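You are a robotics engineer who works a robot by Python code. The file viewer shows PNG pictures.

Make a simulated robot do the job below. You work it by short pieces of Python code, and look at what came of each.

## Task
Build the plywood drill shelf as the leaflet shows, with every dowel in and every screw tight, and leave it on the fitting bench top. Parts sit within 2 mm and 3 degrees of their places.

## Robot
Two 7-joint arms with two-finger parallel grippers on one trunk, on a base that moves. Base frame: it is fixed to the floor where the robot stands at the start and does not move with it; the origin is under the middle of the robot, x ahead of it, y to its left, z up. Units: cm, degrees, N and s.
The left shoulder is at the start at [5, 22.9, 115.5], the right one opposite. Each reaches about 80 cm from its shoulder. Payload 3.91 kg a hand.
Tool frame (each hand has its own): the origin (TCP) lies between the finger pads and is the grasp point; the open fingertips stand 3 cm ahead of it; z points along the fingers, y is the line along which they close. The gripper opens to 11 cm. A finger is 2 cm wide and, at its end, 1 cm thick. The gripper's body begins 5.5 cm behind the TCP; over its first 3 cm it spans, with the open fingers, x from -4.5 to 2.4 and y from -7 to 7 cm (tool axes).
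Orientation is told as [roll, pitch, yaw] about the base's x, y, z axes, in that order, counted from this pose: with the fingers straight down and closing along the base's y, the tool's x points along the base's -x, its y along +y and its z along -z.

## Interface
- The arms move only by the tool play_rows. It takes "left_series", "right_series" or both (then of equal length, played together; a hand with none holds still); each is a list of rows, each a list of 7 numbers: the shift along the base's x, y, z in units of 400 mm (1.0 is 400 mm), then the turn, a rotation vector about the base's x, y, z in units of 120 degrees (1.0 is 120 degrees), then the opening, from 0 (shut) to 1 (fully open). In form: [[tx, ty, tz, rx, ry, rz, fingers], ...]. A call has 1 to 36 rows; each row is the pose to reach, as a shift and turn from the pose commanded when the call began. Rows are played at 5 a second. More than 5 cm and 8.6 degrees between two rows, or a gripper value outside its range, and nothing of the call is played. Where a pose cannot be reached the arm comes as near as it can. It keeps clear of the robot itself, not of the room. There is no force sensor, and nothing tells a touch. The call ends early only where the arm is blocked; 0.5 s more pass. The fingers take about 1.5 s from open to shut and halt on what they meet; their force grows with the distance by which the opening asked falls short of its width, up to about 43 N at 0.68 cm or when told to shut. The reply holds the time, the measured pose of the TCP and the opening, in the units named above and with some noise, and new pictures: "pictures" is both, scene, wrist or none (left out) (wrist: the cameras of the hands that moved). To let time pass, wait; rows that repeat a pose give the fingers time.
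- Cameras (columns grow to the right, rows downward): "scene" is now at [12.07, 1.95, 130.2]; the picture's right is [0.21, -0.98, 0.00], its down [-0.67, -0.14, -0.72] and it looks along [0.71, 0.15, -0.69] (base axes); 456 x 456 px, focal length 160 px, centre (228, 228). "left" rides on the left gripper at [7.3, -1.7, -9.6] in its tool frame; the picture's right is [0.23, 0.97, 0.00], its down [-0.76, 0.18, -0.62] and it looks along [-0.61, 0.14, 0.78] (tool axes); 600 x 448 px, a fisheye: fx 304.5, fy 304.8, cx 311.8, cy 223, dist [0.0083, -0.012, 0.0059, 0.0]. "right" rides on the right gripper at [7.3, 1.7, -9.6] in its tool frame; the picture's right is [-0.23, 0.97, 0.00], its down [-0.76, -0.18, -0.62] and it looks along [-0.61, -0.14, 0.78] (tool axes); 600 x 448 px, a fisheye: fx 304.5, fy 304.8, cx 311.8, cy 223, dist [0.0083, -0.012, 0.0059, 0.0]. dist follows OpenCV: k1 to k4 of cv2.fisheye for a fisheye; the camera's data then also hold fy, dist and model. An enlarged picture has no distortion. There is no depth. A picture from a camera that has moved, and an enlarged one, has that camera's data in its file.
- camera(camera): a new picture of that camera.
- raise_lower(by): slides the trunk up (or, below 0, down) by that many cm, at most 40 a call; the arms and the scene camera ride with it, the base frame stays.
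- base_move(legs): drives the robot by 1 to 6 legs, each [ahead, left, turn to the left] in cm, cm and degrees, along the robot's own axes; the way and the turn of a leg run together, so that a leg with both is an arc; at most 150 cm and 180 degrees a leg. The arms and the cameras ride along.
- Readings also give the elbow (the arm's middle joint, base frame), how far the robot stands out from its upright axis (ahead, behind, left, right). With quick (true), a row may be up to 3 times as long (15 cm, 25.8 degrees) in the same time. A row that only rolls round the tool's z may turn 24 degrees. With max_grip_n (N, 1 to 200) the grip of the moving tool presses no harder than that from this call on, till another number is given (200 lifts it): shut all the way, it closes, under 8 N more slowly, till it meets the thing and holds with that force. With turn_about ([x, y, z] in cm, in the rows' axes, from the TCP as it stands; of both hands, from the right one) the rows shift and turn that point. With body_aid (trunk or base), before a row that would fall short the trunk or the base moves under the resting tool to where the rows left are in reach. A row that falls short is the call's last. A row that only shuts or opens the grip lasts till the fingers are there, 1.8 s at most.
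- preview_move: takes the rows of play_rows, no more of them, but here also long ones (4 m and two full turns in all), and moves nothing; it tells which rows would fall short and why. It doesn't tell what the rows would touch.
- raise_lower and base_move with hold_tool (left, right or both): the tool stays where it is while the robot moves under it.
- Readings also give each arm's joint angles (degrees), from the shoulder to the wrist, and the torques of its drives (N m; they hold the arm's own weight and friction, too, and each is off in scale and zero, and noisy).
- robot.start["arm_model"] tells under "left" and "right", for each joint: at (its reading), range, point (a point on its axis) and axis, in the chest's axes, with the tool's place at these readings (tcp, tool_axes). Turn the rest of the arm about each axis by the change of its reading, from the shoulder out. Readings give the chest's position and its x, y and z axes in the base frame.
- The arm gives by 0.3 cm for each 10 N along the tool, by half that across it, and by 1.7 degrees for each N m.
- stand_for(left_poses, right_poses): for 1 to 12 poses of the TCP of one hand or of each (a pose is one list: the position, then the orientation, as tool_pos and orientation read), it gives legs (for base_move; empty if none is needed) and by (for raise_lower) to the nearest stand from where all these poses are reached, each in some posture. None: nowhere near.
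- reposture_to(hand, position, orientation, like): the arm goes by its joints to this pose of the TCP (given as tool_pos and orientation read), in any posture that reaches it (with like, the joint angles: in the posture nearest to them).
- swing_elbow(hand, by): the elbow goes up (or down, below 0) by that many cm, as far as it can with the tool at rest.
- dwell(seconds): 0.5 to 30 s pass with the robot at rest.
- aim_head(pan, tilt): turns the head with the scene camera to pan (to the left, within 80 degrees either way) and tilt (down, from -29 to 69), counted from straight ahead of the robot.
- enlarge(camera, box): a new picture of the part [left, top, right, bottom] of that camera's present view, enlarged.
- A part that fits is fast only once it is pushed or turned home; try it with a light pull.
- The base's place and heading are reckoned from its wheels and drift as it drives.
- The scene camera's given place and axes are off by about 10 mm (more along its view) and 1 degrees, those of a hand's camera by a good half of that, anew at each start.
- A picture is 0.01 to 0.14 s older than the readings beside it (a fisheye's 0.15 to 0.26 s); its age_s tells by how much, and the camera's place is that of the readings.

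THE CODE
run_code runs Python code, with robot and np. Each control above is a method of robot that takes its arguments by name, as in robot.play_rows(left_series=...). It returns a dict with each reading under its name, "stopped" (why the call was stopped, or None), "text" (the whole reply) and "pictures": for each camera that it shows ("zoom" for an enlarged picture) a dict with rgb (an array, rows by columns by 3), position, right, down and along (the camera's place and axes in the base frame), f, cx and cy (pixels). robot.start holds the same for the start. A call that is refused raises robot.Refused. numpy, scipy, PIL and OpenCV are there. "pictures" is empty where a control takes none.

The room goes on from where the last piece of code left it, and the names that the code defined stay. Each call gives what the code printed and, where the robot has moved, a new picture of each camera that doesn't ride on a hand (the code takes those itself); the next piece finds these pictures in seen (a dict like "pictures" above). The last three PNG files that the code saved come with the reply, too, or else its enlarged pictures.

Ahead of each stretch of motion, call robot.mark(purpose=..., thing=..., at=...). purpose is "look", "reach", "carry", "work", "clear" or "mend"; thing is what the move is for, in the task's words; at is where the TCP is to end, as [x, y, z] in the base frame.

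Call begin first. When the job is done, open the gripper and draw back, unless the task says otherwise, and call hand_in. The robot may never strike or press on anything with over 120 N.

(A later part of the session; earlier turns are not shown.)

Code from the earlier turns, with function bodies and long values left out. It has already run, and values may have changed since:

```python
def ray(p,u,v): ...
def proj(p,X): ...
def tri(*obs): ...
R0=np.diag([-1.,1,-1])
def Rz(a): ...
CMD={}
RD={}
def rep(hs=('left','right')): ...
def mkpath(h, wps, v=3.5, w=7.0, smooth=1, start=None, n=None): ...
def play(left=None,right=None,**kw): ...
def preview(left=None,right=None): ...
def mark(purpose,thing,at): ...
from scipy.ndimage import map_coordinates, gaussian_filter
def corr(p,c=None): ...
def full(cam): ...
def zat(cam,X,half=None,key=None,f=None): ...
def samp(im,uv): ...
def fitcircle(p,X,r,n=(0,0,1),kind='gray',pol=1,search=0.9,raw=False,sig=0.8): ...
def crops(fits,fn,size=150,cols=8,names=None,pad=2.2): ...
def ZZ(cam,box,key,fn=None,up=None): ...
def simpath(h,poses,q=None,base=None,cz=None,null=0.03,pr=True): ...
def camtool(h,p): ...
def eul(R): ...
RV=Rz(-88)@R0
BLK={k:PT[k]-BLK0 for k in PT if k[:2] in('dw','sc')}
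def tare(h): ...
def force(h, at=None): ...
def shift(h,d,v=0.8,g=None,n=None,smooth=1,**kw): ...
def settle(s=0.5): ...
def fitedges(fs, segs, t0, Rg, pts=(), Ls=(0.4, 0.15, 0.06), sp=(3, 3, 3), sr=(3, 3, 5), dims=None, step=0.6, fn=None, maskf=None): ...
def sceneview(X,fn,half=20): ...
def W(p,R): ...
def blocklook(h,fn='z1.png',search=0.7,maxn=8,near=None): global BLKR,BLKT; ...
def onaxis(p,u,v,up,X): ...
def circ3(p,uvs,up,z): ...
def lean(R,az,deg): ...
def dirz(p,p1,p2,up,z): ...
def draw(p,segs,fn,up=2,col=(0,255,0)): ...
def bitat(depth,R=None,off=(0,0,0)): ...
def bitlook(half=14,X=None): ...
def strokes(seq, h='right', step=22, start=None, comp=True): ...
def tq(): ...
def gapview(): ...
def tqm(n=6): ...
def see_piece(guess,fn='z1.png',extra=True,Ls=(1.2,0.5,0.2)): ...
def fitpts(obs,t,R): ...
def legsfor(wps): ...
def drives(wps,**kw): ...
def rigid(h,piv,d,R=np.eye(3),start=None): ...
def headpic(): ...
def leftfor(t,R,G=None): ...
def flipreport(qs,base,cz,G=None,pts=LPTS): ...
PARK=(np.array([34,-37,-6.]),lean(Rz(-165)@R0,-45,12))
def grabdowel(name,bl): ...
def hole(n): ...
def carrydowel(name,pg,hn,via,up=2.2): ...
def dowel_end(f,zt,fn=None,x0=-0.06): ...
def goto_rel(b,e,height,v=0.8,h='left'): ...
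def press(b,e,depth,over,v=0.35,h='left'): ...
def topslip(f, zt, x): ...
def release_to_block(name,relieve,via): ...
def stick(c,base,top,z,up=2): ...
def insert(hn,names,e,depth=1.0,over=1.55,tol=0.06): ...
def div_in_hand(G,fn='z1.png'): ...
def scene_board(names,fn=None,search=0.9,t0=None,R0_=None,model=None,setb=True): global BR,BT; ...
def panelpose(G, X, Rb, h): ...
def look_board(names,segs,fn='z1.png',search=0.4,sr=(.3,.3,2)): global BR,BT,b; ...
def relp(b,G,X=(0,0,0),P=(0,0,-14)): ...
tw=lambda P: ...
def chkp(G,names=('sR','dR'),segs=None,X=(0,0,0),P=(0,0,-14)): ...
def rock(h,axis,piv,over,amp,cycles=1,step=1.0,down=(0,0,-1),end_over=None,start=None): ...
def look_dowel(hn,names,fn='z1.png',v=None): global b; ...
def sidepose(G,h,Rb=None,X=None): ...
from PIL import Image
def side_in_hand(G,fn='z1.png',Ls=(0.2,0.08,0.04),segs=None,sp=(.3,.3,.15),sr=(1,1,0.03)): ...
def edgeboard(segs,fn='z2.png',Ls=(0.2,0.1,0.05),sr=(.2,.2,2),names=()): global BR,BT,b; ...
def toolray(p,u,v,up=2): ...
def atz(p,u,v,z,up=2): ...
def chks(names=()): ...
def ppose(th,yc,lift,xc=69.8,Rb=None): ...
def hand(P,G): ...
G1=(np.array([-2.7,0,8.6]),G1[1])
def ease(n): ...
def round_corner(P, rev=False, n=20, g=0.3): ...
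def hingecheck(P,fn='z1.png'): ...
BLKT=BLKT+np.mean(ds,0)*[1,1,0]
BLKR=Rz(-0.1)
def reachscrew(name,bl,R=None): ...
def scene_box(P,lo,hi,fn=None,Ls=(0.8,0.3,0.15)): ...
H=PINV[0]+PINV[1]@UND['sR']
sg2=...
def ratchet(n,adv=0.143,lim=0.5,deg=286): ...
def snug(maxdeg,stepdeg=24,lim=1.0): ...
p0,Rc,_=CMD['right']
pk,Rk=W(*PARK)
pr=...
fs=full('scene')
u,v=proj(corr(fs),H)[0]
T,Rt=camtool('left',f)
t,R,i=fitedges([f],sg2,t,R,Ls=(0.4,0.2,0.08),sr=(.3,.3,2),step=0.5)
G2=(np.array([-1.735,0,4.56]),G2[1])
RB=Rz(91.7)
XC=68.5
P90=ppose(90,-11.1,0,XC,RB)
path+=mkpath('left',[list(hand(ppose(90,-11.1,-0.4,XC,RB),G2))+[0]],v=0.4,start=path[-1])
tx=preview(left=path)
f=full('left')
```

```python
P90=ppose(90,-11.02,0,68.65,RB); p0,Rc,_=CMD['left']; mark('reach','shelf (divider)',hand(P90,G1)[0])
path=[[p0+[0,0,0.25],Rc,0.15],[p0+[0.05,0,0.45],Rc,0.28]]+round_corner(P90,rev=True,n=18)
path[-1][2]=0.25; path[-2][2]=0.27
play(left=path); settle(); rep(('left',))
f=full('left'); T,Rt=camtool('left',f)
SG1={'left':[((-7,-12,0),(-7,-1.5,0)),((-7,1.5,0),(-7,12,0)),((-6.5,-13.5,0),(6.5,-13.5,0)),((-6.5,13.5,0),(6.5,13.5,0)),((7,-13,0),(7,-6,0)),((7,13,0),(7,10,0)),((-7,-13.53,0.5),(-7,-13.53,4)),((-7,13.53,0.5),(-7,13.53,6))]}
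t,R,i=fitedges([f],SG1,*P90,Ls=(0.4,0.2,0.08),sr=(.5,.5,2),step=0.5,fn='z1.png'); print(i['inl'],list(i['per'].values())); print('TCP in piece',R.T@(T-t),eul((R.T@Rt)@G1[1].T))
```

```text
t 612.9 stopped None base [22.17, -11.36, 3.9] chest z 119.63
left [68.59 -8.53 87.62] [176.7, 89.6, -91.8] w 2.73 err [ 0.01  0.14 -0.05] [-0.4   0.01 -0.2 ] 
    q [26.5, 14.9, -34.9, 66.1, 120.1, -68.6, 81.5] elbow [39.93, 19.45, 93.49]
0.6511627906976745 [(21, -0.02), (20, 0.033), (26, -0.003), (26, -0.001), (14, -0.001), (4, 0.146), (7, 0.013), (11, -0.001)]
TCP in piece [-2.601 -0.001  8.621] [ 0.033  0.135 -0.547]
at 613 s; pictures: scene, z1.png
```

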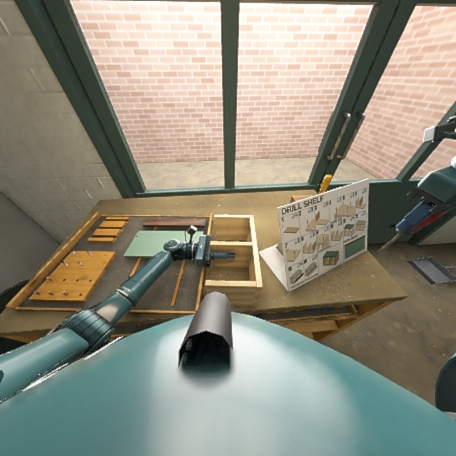

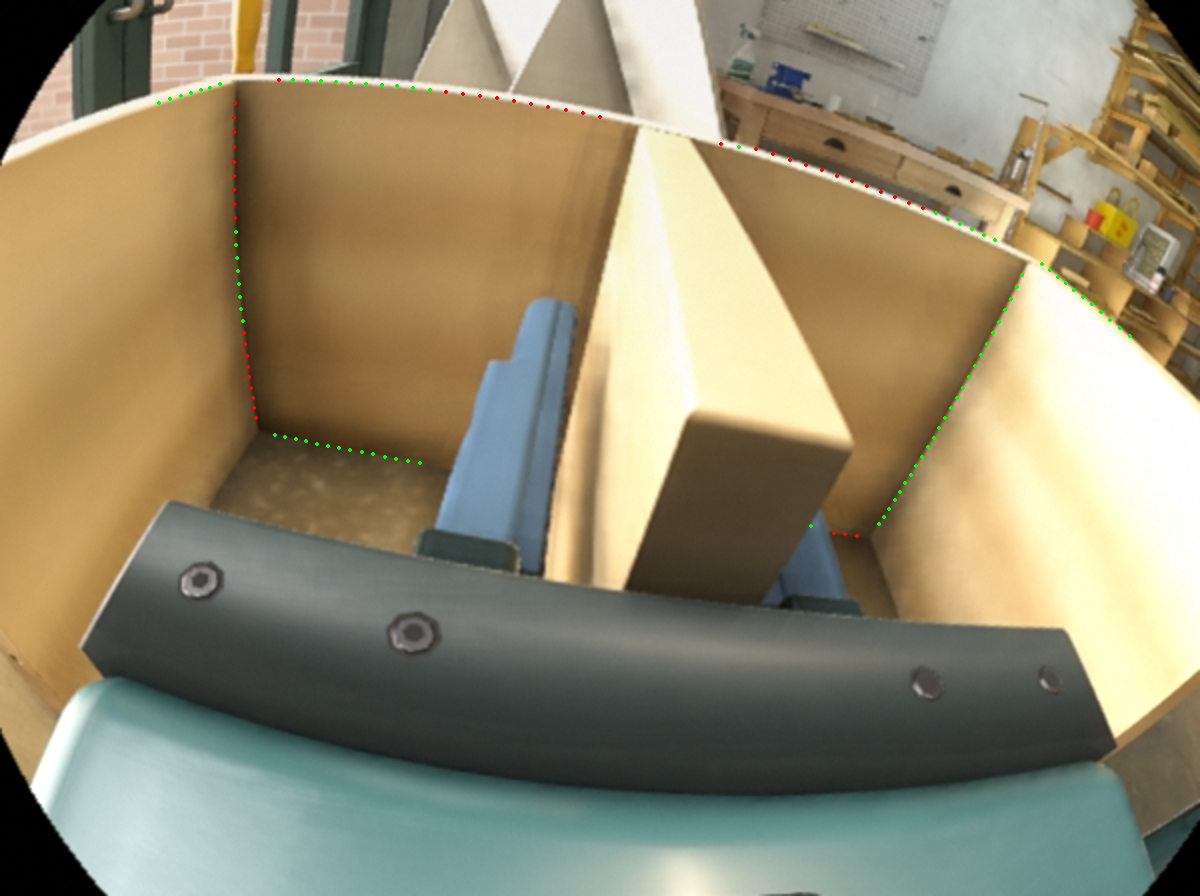

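```python
G1=(np.array([-2.62,0,8.62]),G1[1]); p0,Rc,_=CMD['left']; P0=ppose(0,-10.8,0,68.6,RB); mark('carry','shelf (turn back)',hand(P0,G1)[0])
path=[[p0+[0,-0.1,0],Rc,0.2]]+[[p0+[0,-0.12,0],Rc,0.0]]*3
path+=mkpath('left',[list(hand(ppose(90,-11.1,1.3,68.6,RB),G1))+[0]],v=0.7,start=path[-1])
path+=[list(hand(ppose(90-90*s,-11.1+0.3*s,1.4-0.5*s,68.6,RB),G1))+[0] for s in ease(20)]
tx=preview(left=path); print(len(path),tx)
if 'every row' in tx:
    play(left=path); f=full('left'); T,Rt=camtool('left',f)
    t,R,i=fitedges([f],SG1,T-Rt@G1[1].T@G1[0],Rt@G1[1].T,Ls=(0.4,0.2,0.08),sr=(.5,.5,2),step=0.5,fn='z1.png'); print(i['inl'],'TCP in piece',R.T@(T-t),eul((R.T@Rt)@G1[1].T)); rep(('left',))
```

```text
27 every row is in reach
0.8682170542635659 TCP in piece [-2.696  0.019  8.595] [-0.088  0.056 -0.001]
t 619.1 stopped None base [22.17, -11.36, 3.9] chest z 119.79
left [ 68.81 -13.3   88.84] [0.2, 0.3, 91.9] w 1.49 err [ 0.13  0.12 -0.15] [-0.31  0.19  0.2 ] 
    q [67.3, 2.5, -80.3, 73.5, 66.0, -91.1, 156.6] elbow [54.35, 13.27, 108.28]
at 619 s; pictures: scene, z1.png
```

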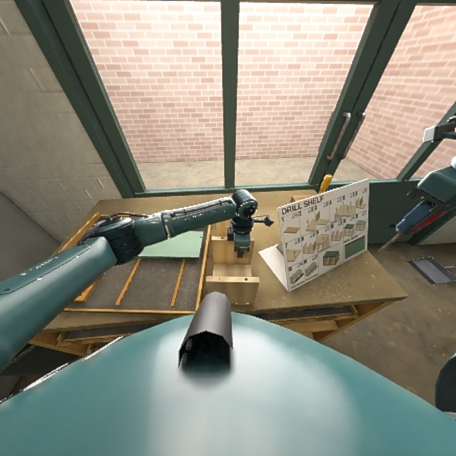

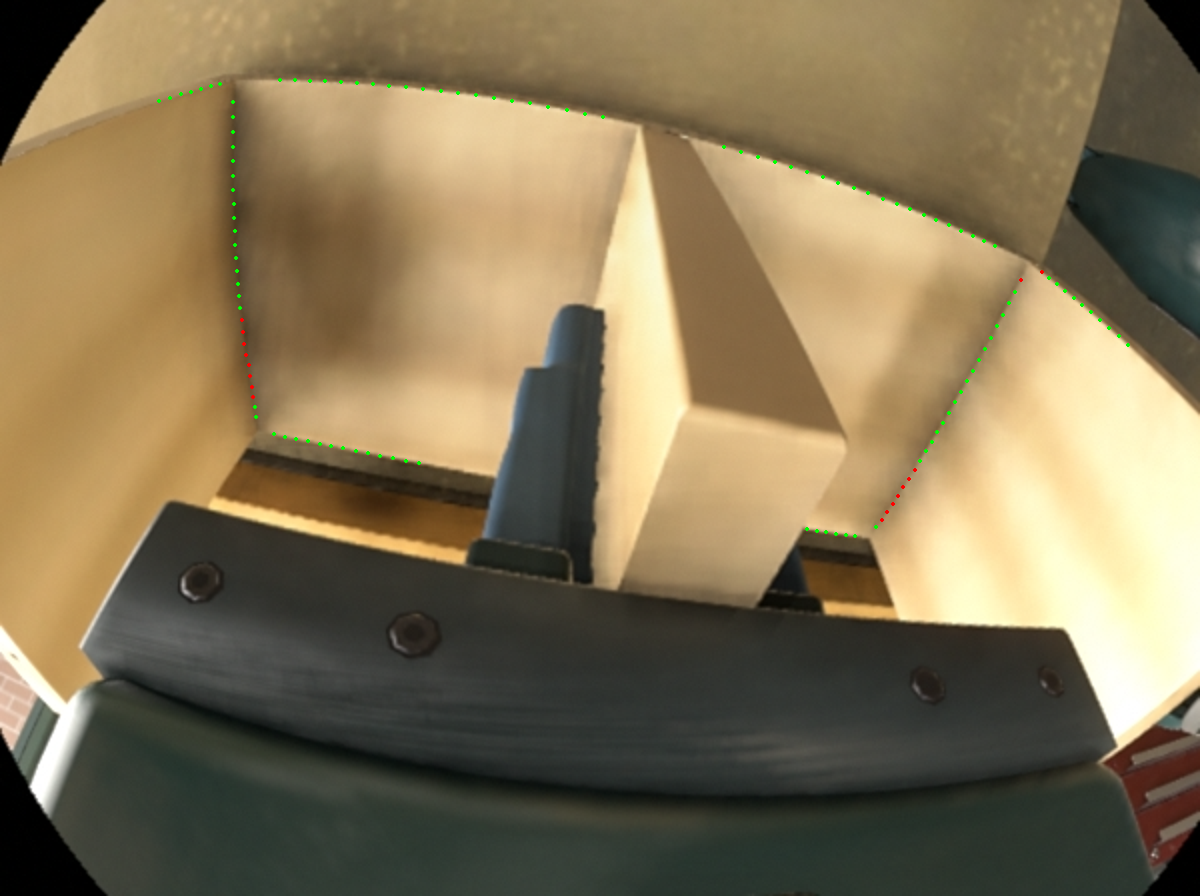

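```python
p0,Rc,_=CMD['left']; pd=p0+[0,0,-1.3]
play(left=mkpath('left',[(pd,None,0)],v=0.4)); rep(('left',))
mark('clear','shelf',pd+[0,8,14])
play(left=mkpath('left',[(pd+[0,0,0.3],None,0.12),(None,None,0.27),(pd+[0,1.8,3.5],None,0.3,1.8),(pd+[0,2.5,10],None,0.3),(pd+[0,9,13],Rz(-25)@Rc,0.25)],v=3.5))
mark('reach','dowel',BLKT+BLKR@BLK['dw1']+[0,0,1.8])
r=drives([(22.1,-11.2,-4.0)]); print(r['stopped']); rep()
BT=np.array([68.7,-10.7,79.47]); BR=Rz(91.8)
scene_board(['TdL','TsL','TdMf','TdMb','TdR'],fn='z1.png',search=1.0); sceneview(np.array([69,-11,88]),'z2.png',half=50)
```

```text
t 620.3 stopped None base [22.16, -11.36, 3.9] chest z 119.73
left [ 68.81 -13.35  88.21] [0.0, 0.4, 91.9] w 1.49 err [0.13 0.07 0.52] [-0.4  -0.01  0.2 ] 
    q [66.5, 2.4, -80.6, 72.7, 65.3, -90.2, 156.2] elbow [54.17, 12.91, 107.9]
None
t 624.4 stopped None base [22.09, -10.91, -4.3] chest z 119.86
left [ 69.09 -10.8  100.48] [0.0, 0.3, 58.8] w 2.71 err [0. 0. 0.] [0. 0. 0.] 
    q [76.4, 17.9, -72.7, 89.9, 76.9, -102.5, 131.4] elbow [58.57, 16.93, 113.18]
right [ 53.37 -50.67 113.57] [10.3, 6.1, -168.4] w 2.67 err [0. 0. 0.] [0. 0. 0.] 
    q [127.3, 82.8, -102.7, 126.4, -83.9, 106.3, 27.2] elbow [28.09, -65.58, 122.76]
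scene board [ 68.74 -10.7   79.47] [ 0.04  -0.014 91.699] res 0.041
at 624 s; pictures: scene, z1.png, z2.png
```

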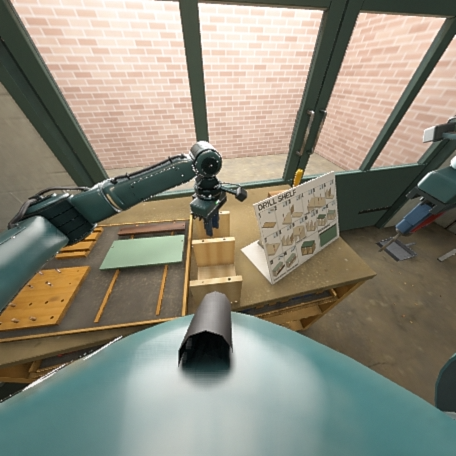

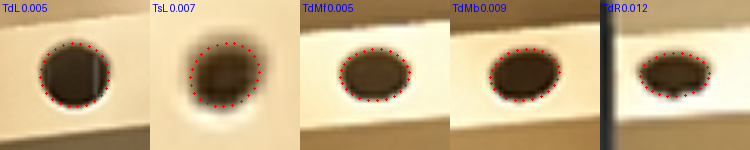

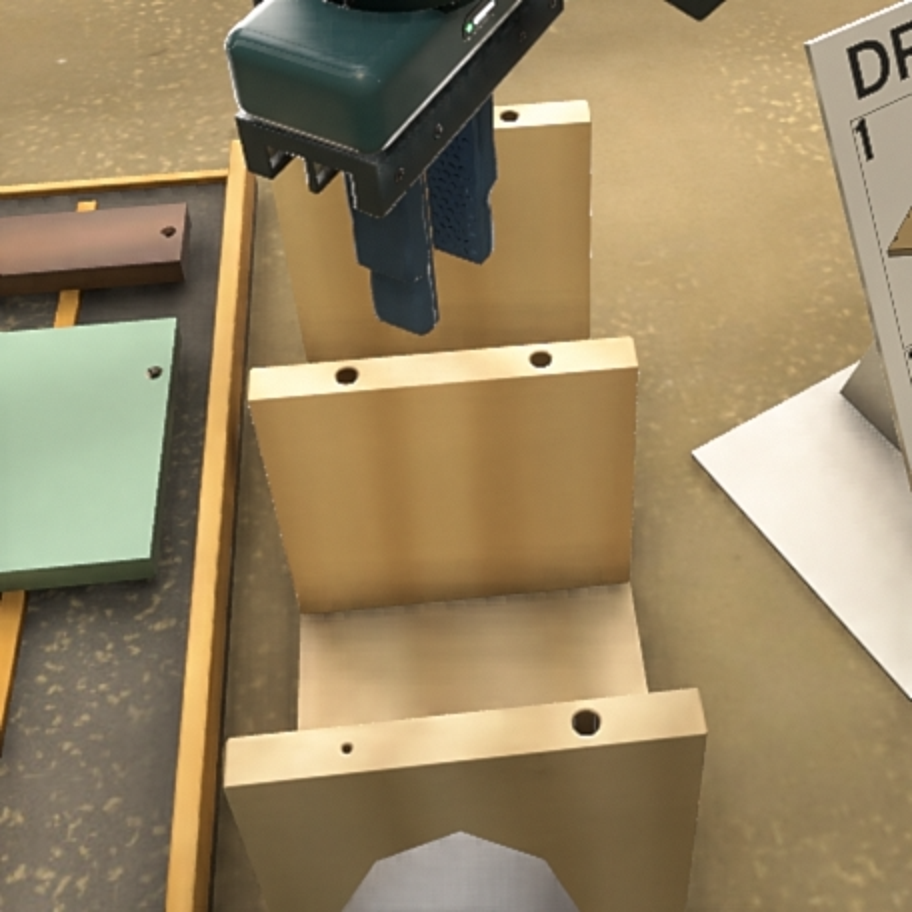

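```python
X=BLKT+BLKR@BLK['dw1']; hv=X+[0,0,7.5]; p0=CMD['left'][0]
path=mkpath('left',[(np.array([62,15,97.]),Rz(-15)@R0,0.22),(hv+[1,-4,1.5],Rz(-80)@R0,0.22),(hv,RV,0.22,2.5)],v=4.3,w=8.2)
o=simpath('left',path[::5]); tx=preview(left=path); print(len(path),tx)
if 'every row' in tx:
    play(left=path); settle(); rep(('left',)); bl=blocklook('left',search=0.6); print({n:(bl['Rt'].T@(v-bl['T'])).round(2) for n,v in bl['pos'].items()})
```

```text
left [ 68.7  -9.4 100.3] [ 81.  21. -80.  92.  82. -97. 129.] e 0.00 0.0 elbow [ 59.  19. 116.]
left [64.8  4.7 98.4] [ 80.  49. -83. 114.  84. -92.  83.] e 0.00 0.0 elbow [ 52.  32. 116.]
left [60.7 19.1 96. ] [ 72.  77. -80. 122.  83. -86.  23.] e 0.00 0.0 elbow [ 40.  41. 117.]
left [55.9 34.5 92.3] [ 58.  99. -78. 114.  86. -70. -46.] e 0.00 0.0 elbow [ 29.  43. 122.]
20 every row is in reach
t 629.3 stopped None base [22.09, -10.91, -4.3] chest z 119.87
left [53.37 43.62 89.47] [-0.1, 0.1, -87.9] w 2.47 err [ 0.09 -0.16 -0.1 ] [0.1 0.1 0.1] 
    q [56.4, 102.6, -84.9, 99.6, 92.6, -61.5, -87.2] elbow [26.66, 42.12, 122.76]
block [53.44  39.031 82.056] [-0.026  0.019 -0.416] res 0.068 ['dw2', 'dw7', 'dw1', 'sc2', 'sc1', 'sc5', 'sc4']
{'dw2': array([4.59, 0.07, 7.37]), 'dw7': array([9.29, 5.08, 7.38]), 'dw1': array([-0.12,  0.04,  7.36]), 'sc2': array([ 8.15, 11.01,  6.82]), 'sc1': array([ 2.16, 10.99,  6.8 ]), 'sc5': array([ 8.3 , 15.88,  6.82]), 'sc4': array([ 2.15, 15.99,  6.8 ])}
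at 629 s; pictures: scene, z1.png
```

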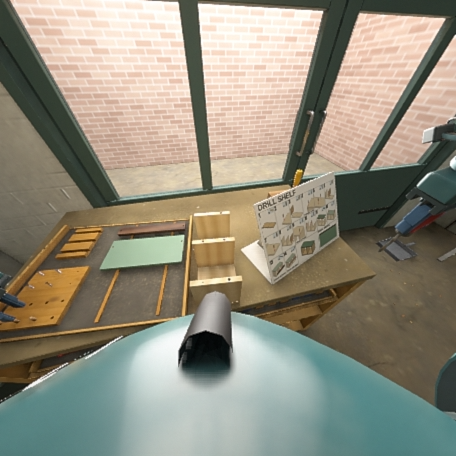

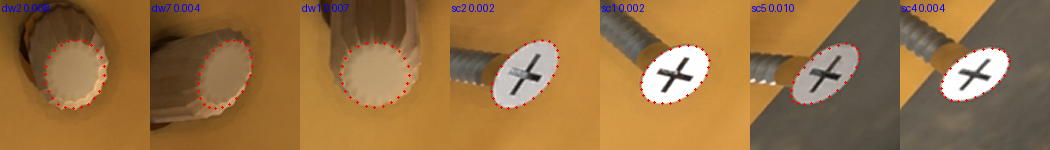

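```python
pg,zt,ft=grabdowel('dw1',bl)
if abs(zt-1.8)<0.3:
    ok=carrydowel('dw1',pg,'TdR',lambda hv:[np.array([60,25,96.]),hv+[-6,11,1.0]],up=1.6); rep(('left',))
    f=full('left'); Image.fromarray(f['rgb']).save('z1.png'); DWL=dowel_end(f,zt,fn='z2.png'); ps=sceneview(hole('TdR')+[0,0,1],'z3.png',half=10)
```

```text
top before closing [0.09 0.01 1.8 ] r 0.286 res 0.007 z moved 5.51 z top 1.84
28 every row is in reach
t 638.3 stopped None base [22.09, -10.91, -4.3] chest z 119.88
left [ 83.03 -13.76  99.77] [-0.1, 0.1, -88.0] w 0.59 err [-0.05  0.01 -0.1 ] [0.1 0.1 0. ] 
    q [84.7, -5.8, -74.9, 31.2, 73.9, -93.6, -48.1] elbow [58.73, 3.87, 117.6]
dowel end [0.043 0.016] res 0.011 19
at 638 s; pictures: scene, z1.png, z2.png, z3.png
```

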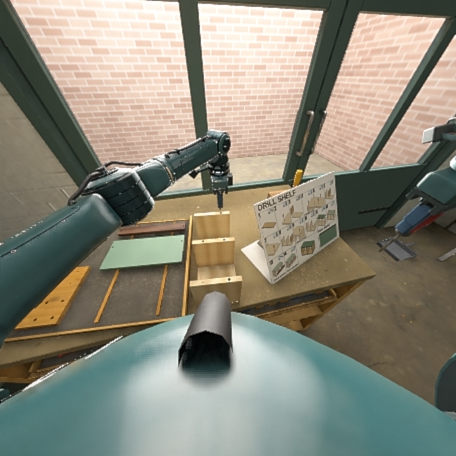

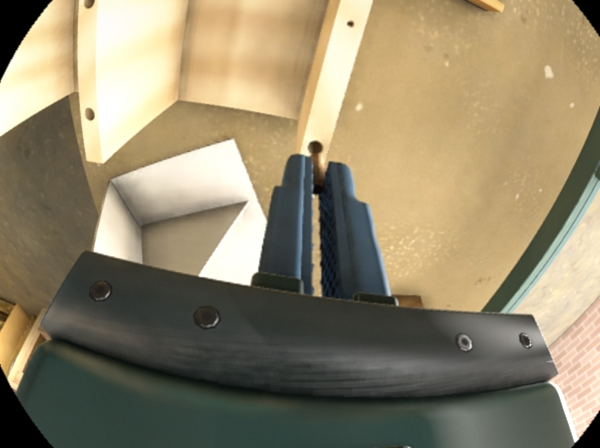

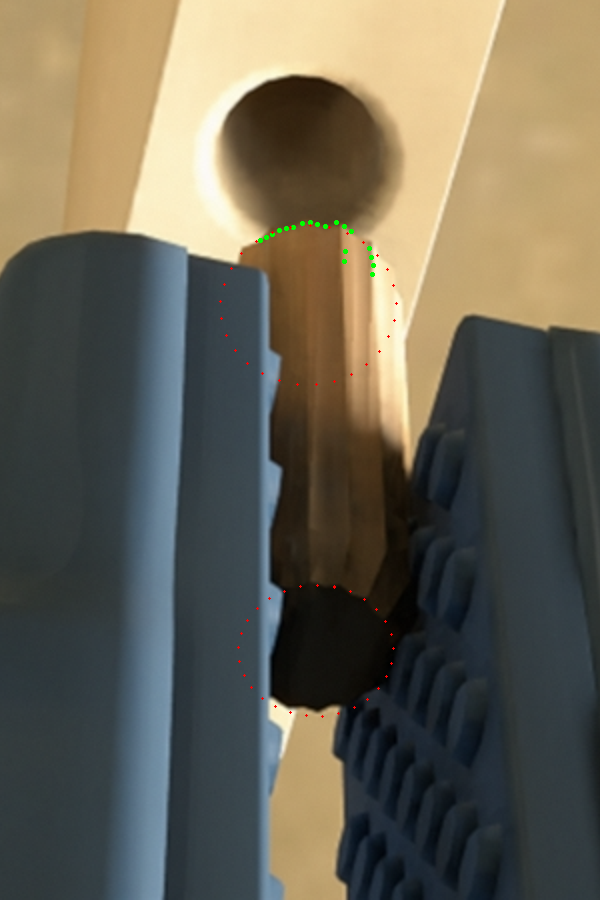

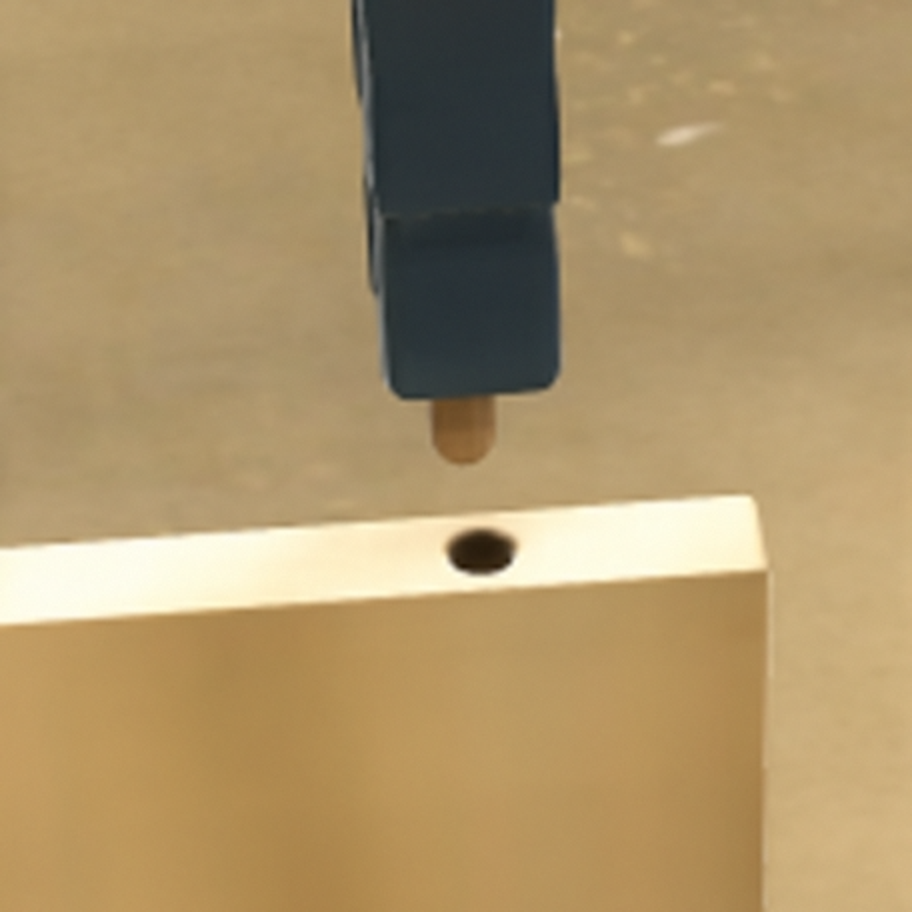

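```python
def scene_centre(p,X,half=0.7):
    # middle of a round stick in the picture, at the height of X; returns its ray
    q=corr(p); g=gaussian_filter(p['rgb'].astype(float),(1.0,0.7,0)); u,v=proj(q,X)[0]; sc=q['f']/np.dot(X-q['position'],q['along'])
    us=np.arange(u-half*sc,u+half*sc,0.25); pr=np.stack([samp(g[...,c],np.stack([us,np.full_like(us,v)],1)) for c in range(3)],1); gr=np.linalg.norm(np.gradient(np.sqrt(pr),axis=0),axis=1)
    w=int(round(0.77*sc/0.25)); s=gr[:-w]*gr[w:]; i=np.argmax(s); return ray(q,(us[i]+us[i+w])/2,v)
def tophole(hn,fn='z1.png',occl=False):
    global HW
    f=full('left'); fs=full('scene'); T,Rt=camtool('left',f); X=hole(hn)
    pl_=zat('left',X,f=f); ps_=zat('scene',X,f=fs)
    a=fitcircle(pl_,X,0.42,search=0.35); c=fitcircle(ps_,X,0.42,search=0.35); crops([a,c],fn,names=['%.3f r%.2f'%(x['res'],x['r']) for x in (a,c)])
    Hh,res=tri((corr(pl_),*a['uv']),(corr(ps_),*c['uv'])); E=T+Rt@DWL
    o,d=scene_centre(ps_,E+[0,0,0.8]); Es=o+d*(E[0]-o[0])/d[0]; o2,d2=ray(corr(ps_),*c['uv']); Hs=o2+d2*(Hh[0]-o2[0])/d2[0]
    o3,d3=ray(corr(pl_),*a['uv']); Hl=o3+d3*(Hh[2]-o3[2])/d3[2]
    e=np.array([E[0]-Hl[0],Es[1]-Hs[1],E[2]-Hh[2]]); print('hole',Hh.round(2),res,'end-hole',e.round(3),'(hand camera alone y %.3f)'%(E[1]-Hl[1]))
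    HW=dict(H=Hh,T=T,Rt=Rt,e=e); return e
e=tophole('TdR')
```

```text
hole [ 82.94 -13.72  93.47] [0.04, 0.04] end-hole [0.012 0.174 1.419] (hand camera alone y 0.040)
at 638 s; pictures: z1.png
```

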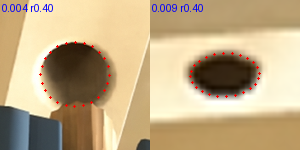

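```python
def lower_to(e,hgt):
    p0=CMD['left'][0]; d=np.array([-e[0],-e[1],hgt-e[2]]); play(left=mkpath('left',[(p0+d*[1,1,0.6],None,None),(p0+d,None,None,0.5)],v=0.7)); settle()
lower_to(e*[1,0.9,1]+[0.02,0,0],0.4); tare('left')
f=full('left'); T,Rt=camtool('left',f); p=zat('left',hole('TdR'),f=f,half=30); Image.fromarray(p['rgb']).save('z2.png'); ps=sceneview(hole('TdR')+[0,0,1],'z3.png',half=10); rep(('left',))
```

```text
t 639.6 stopped None base [22.09, -10.91, -4.3] chest z 119.88
left [ 83.03 -13.91  98.94] [-0.1, 0.1, -88.0] w 0.59 err [-0.02  0.02  0.09] [0.1 0.1 0. ] 
    q [83.9, -6.4, -75.0, 30.1, 73.4, -92.6, -48.6] elbow [58.57, 3.87, 117.46]
at 640 s; pictures: scene, z2.png, z3.png
```

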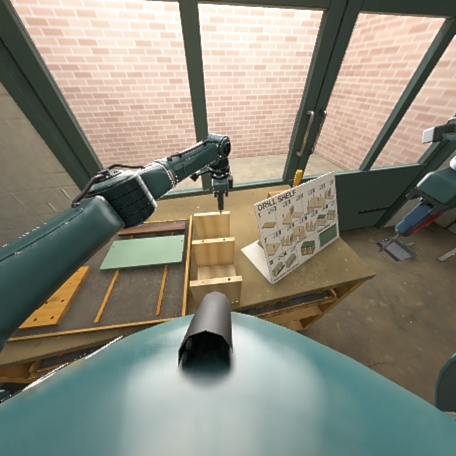

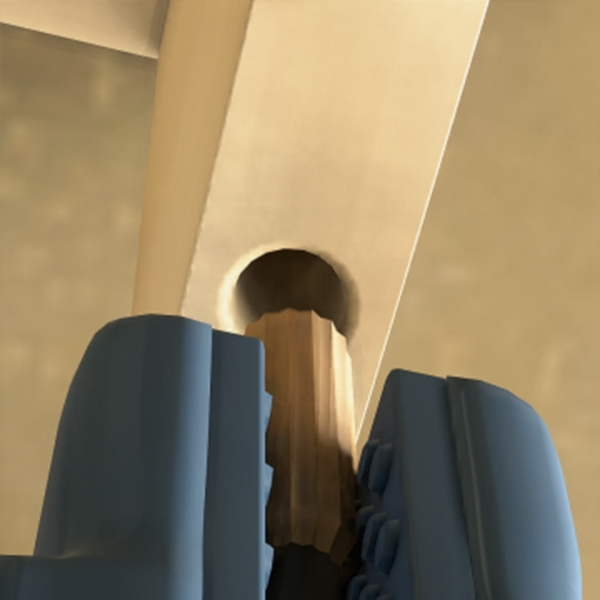

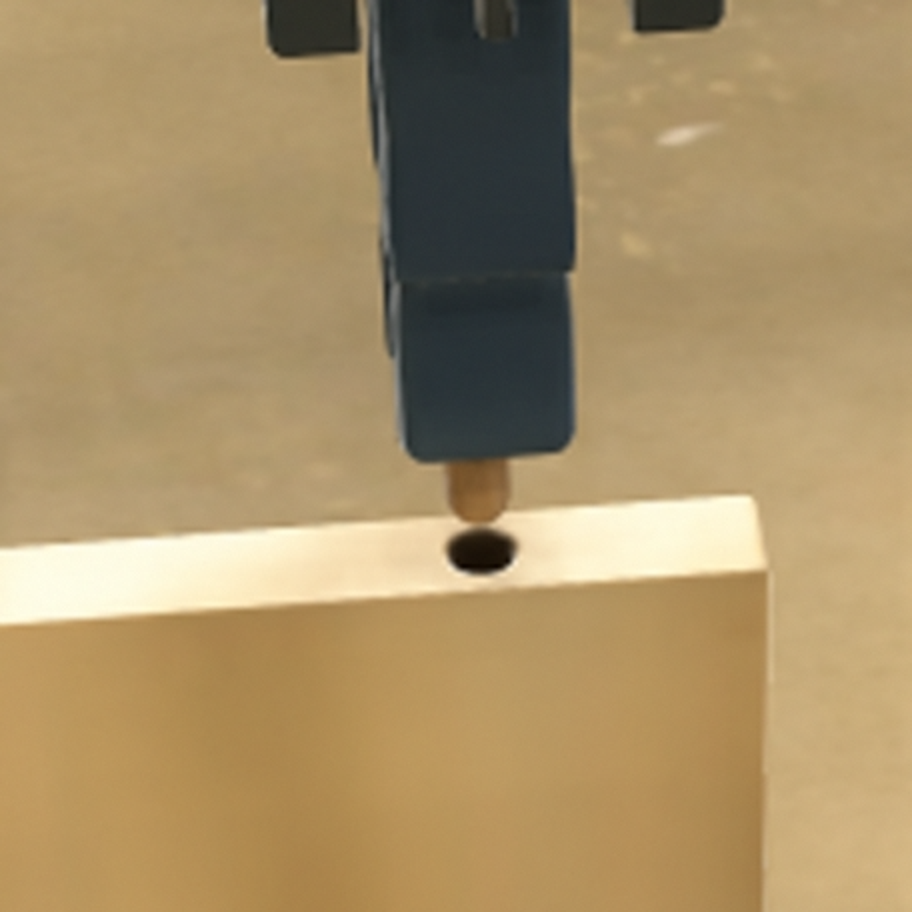

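```python
def push_in(hgt,dxy=(0,0),depth=1.0,over=0.6):
    p0=CMD['left'][0]; d=np.array([dxy[0],dxy[1],0]); mark('work','dowel',p0+[0,0,-hgt-depth])
    play(left=mkpath('left',[(p0+d+[0,0,-hgt-0.2],None,None,0.3),(p0+d+[0,0,-hgt-depth-over],None,None,0.4)])); settle()
    f=full('left'); z1=topslip(f,zt,DWL[0]); print('F',force('left').round(1),'TCP z',RD['left_tool_pos'],'dowel top in tool %.2f (was %.2f)'%(z1,zt)); return f
f=push_in(0.62,(-0.03,-0.01))
p=zat('left',hole('TdR'),f=f,half=30); Image.fromarray(p['rgb']).save('z2.png'); ps=sceneview(hole('TdR')+[0,0,1],'z3.png',half=10)
```

```text
F [  1.4  -1.4 -14.5] TCP z [82.92, -14.02, 97.43] dowel top in tool 1.86 (was 1.84)
at 642 s; pictures: scene, z2.png, z3.png
```

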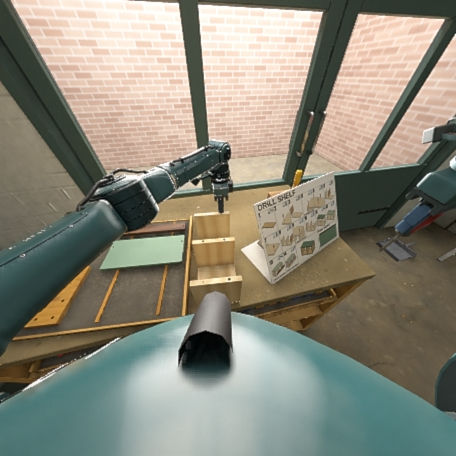

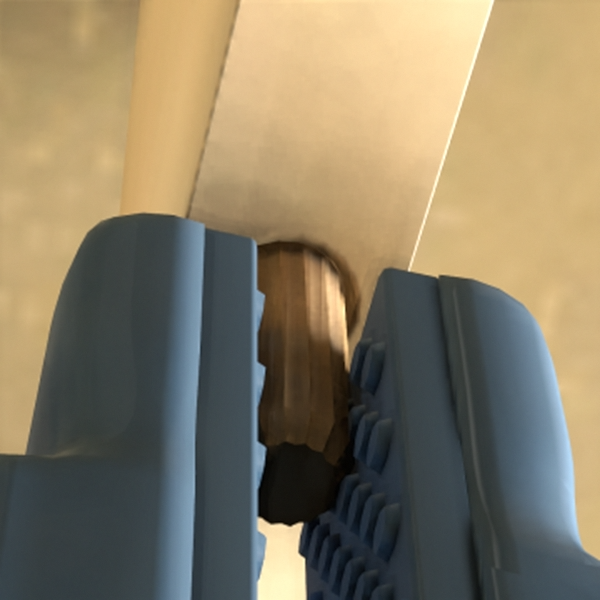

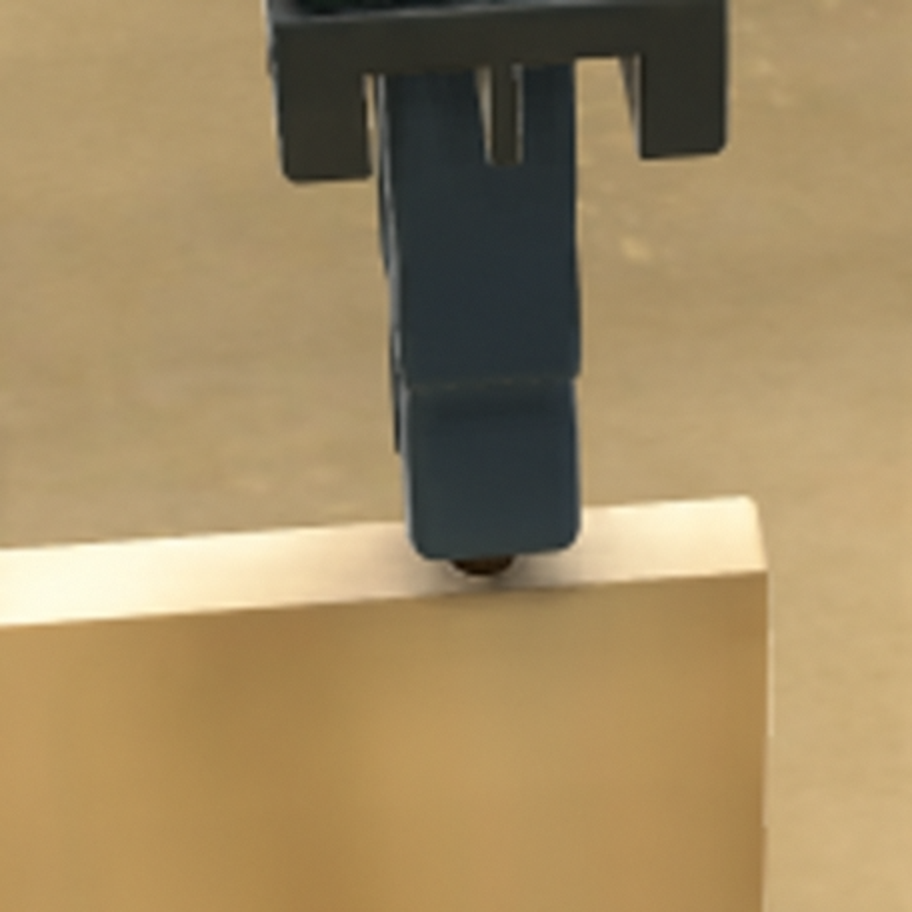

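```python
def press_home(hn,ztop=93.47,over=2.55):
    p0=CMD['left'][0]; pm=np.array(RD['left_tool_pos']); xy=np.array([p0[0],p0[1]+0.08,0]); zr=pm[2]-zt+3.4; mark('work','dowel',xy+[0,0,ztop+4])
    pl=mkpath('left',[(np.array([p0[0],p0[1],pm[2]-0.1]),None,0,0.6),(None,None,0.13),(None,None,0.14),(xy+[0,0,zr],None,0.14,0.8)],smooth=0)
    pl+=[[pl[-1][0],pl[-1][1],0.0]]*2
    pl+=mkpath('left',[(xy+[0,0,ztop+4-over],None,0,0.45)],start=pl[-1])
    play(left=pl); settle(); print('F',force('left').round(1),'TCP',RD['left_tool_pos'],'w',RD['left_width'],'stands out %.2f'%(RD['left_tool_pos'][2]-3-ztop))
press_home('TdR')
f=full('left'); p=zat('left',hole('TdR'),f=f,half=30); Image.fromarray(p['rgb']).save('z2.png'); ps=sceneview(hole('TdR')+[0,0,1],'z3.png',half=10)
```

```text
F [  4.5  -5.7 -42.7] TCP [82.93, -13.98, 97.41] w 0.01 stands out 0.94
at 647 s; pictures: scene, z2.png, z3.png
```

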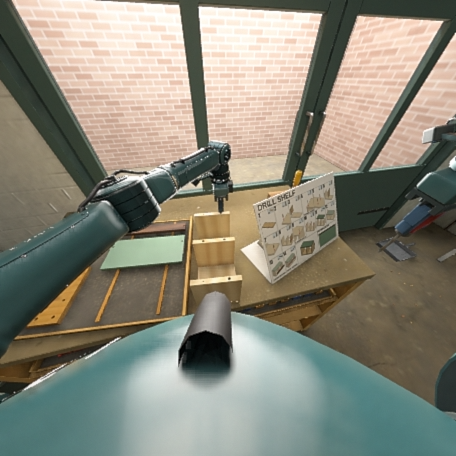

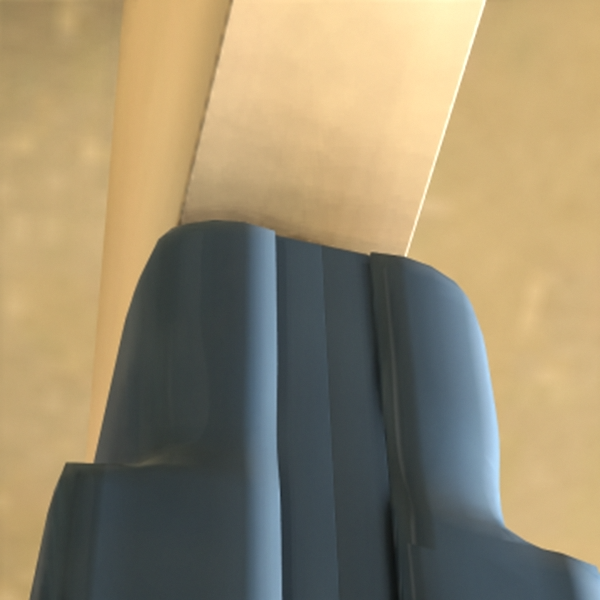

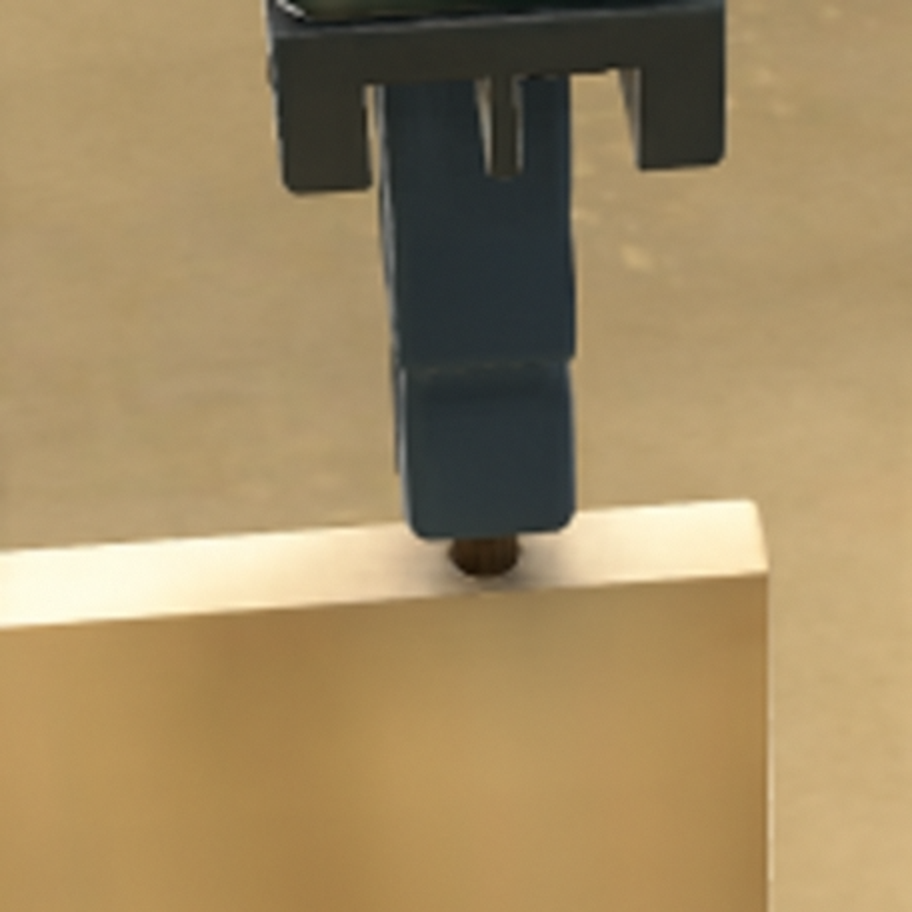

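```python
def relz():
    f=full('left'); T,Rt=camtool('left',f); X=hole('TsR'); a=fitcircle(zat('left',X,f=f),X,0.16,search=0.3); X2=hole('TdMf'); c=fitcircle(zat('left',X2,f=f),X2,0.42,search=0.4); return (Rt.T@(a['X']-T)).round(3),(Rt.T@(c['X']-T)).round(3)
fa=sceneview(hole('TdR')+[0,0,1],'z2.png',half=10)
shift('left',[0,0,-0.35],v=0.2); settle(); print('F',force('left').round(1),RD['left_tool_pos'])
fb=sceneview(hole('TdR')+[0,0,1],'z3.png',half=10)
for p_ in (fa,fb):
    g=p_['rgb'].astype(float).sum(2); col=g[:,215:222].mean(1); d=np.gradient(gaussian_filter(col,1)); i=255+np.argmax(d[255:285]); j=290+np.argmin(d[290:315]); 
    sub=lambda d,i:i+0.5*(d[i-1]-d[i+1])/(d[i-1]-2*d[i]+d[i+1]); print(sub(d,i),sub(d,j),(sub(d,j)-sub(d,i))/33.5)
```

```text
F [  2.3  -5.1 -44.7] [83.03, -13.86, 97.35]
269.7136087923063 297.97538501498843 0.8436351111248406
274.13987336574354 297.9745716283292 0.7114835302264381
at 648 s; pictures: scene, z2.png, z3.png
```

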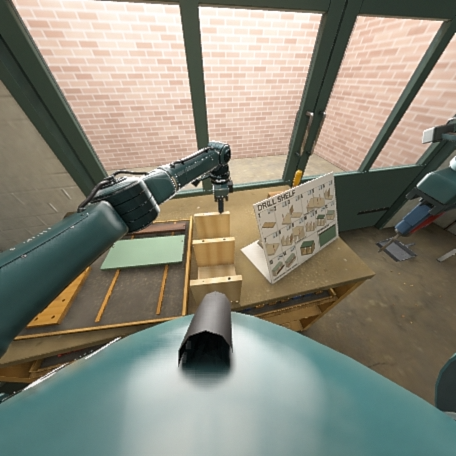

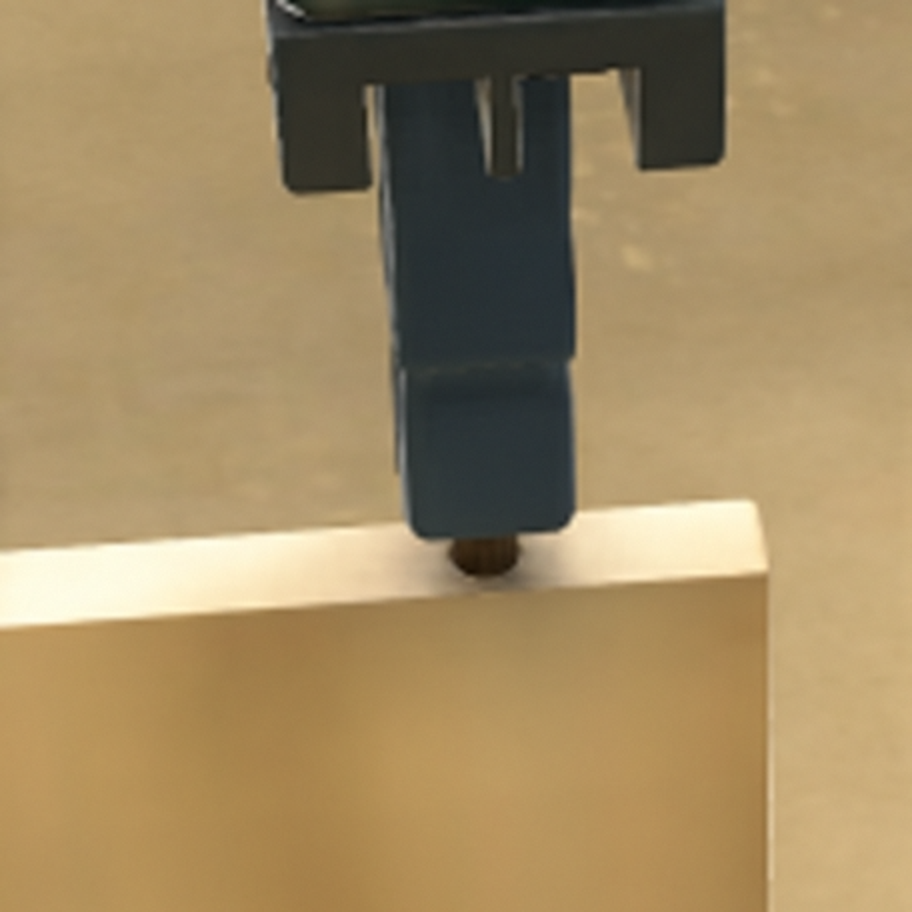

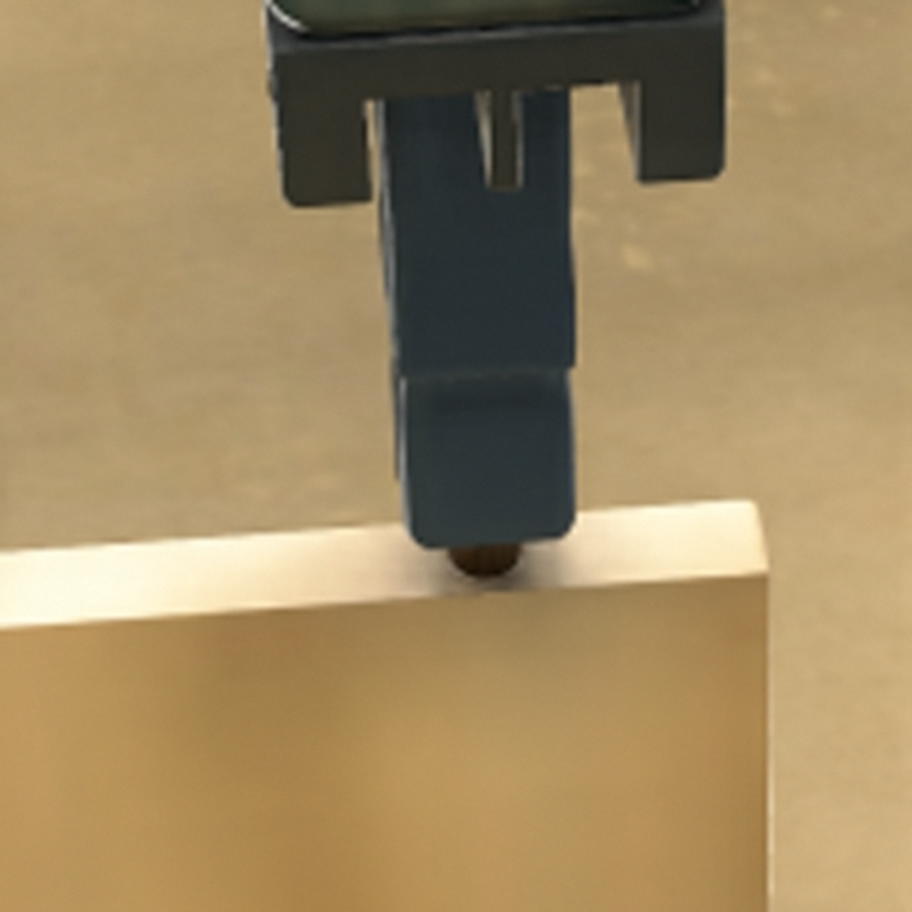

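```python
def to_block(name,relieve=2.9):
    p0=CMD['left'][0]; X=BLKT+BLKR@BLK[name]; hv=X+[0,0,7.5]
    pl=mkpath('left',[(p0+[0,0,relieve],None,0,1.2),(p0+[0,1,relieve+2.5],RV,0.1,2.0),(np.array([(p0[0]+hv[0])/2,10,98.5]),RV,0.22),(hv+[0.5,-5,1.5],RV,0.22),(hv,RV,0.22,2.5)],v=4.5,smooth=1)
    tx=preview(left=pl); print(len(pl),tx)
    if 'every row' not in tx: return None
    mark('reach','dowel',X+[0,0,1.8]); play(left=pl); settle(); rep(('left',))
    bl=blocklook('left',search=0.4); print(name,(bl['Rt'].T@(bl['pos'][name]-bl['T'])).round(2) if name in bl['pos'] else 'NOT FITTED'); return bl
bl=to_block('dw2')
ps=sceneview(hole('TdR')+[0,0,0.5],'z3.png',half=10)
Hh=HW['H']; print([((proj(corr(ps),Hh+[0,0,z])[0]+.5)*2).round(1) for z in (0,0.8,1.0,1.2)])
```

```text
22 every row is in reach
t 653.7 stopped None base [22.09, -10.91, -4.3] chest z 119.8
left [53.09 48.55 89.56] [0.1, 0.0, -88.1] w 2.43 err [-0.1   0.15  0.  ] [ 0.  -0.1 -0.1] 
    q [55.4, 102.0, -84.4, 89.8, 97.8, -61.6, -97.8] elbow [27.12, 42.17, 122.46]
block [53.591 39.01  82.103] [ 0.016 -0.029 -0.288] res 0.023 ['dw3', 'dw7', 'dw2', 'sc2', 'sc1', 'sc4']
dw2 [-0.14  0.02  7.43]
[array([480.5, 516.3]), array([478.1, 465.1]), array([477.5, 452.2]), array([476.9, 439.2])]
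at 654 s; pictures: scene, z1.png, z3.png
```

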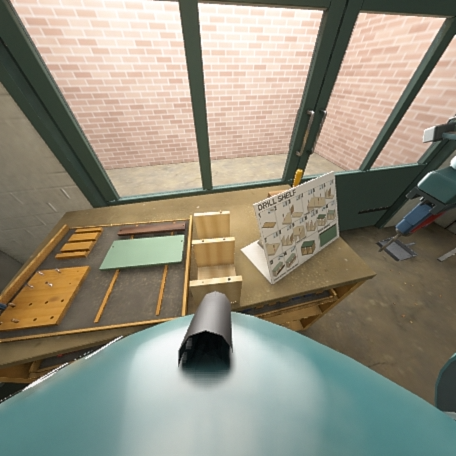

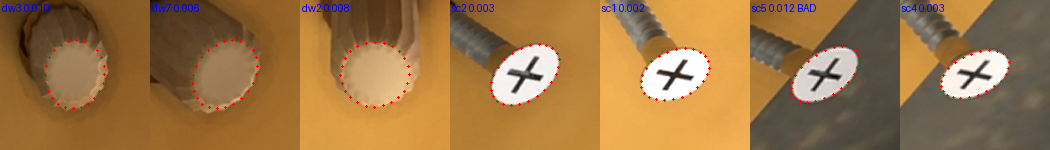

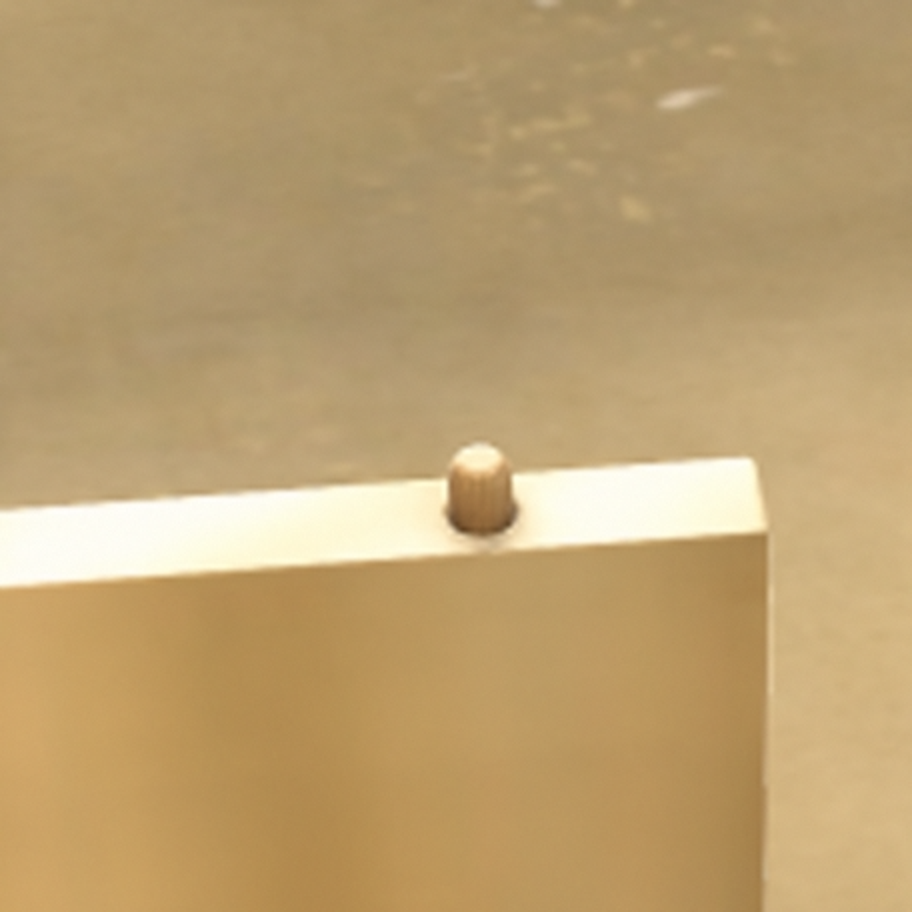

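```python
pg,zt,ft=grabdowel('dw2',bl)
if abs(zt-1.8)<0.3:
    ok=carrydowel('dw2',pg,'TdMf',lambda hv:[np.array([57,28,96.]),hv+[-3,11,1.0]],up=1.6); rep(('left',))
    f=full('left'); DWL=dowel_end(f,zt,fn='z2.png'); e=tophole('TdMf'); ps=sceneview(hole('TdMf')+[0,0,1],'z3.png',half=10)
```

```text
top before closing [ 0.06 -0.05  1.8 ] r 0.283 res 0.008 z moved 5.76 z top 1.67
27 every row is in reach
t 662.5 stopped None base [22.09, -10.91, -4.3] chest z 119.78
left [ 68.92 -14.21  99.77] [0.1, 0.0, -88.1] w 0.62 err [ 0.08 -0.01 -0.1 ] [ 0.  -0.1 -0.1] 
    q [78.0, 12.6, -75.9, 85.7, 77.2, -100.2, -13.5] elbow [58.76, 14.02, 113.62]
dowel end [ 0.091 -0.06 ] res 0.018 19
hole [ 68.81 -14.18  93.58] [0.002, 0.002] end-hole [0.034 0.239 1.398] (hand camera alone y 0.070)
at 663 s; pictures: scene, z2.png, z1.png, z3.png
```

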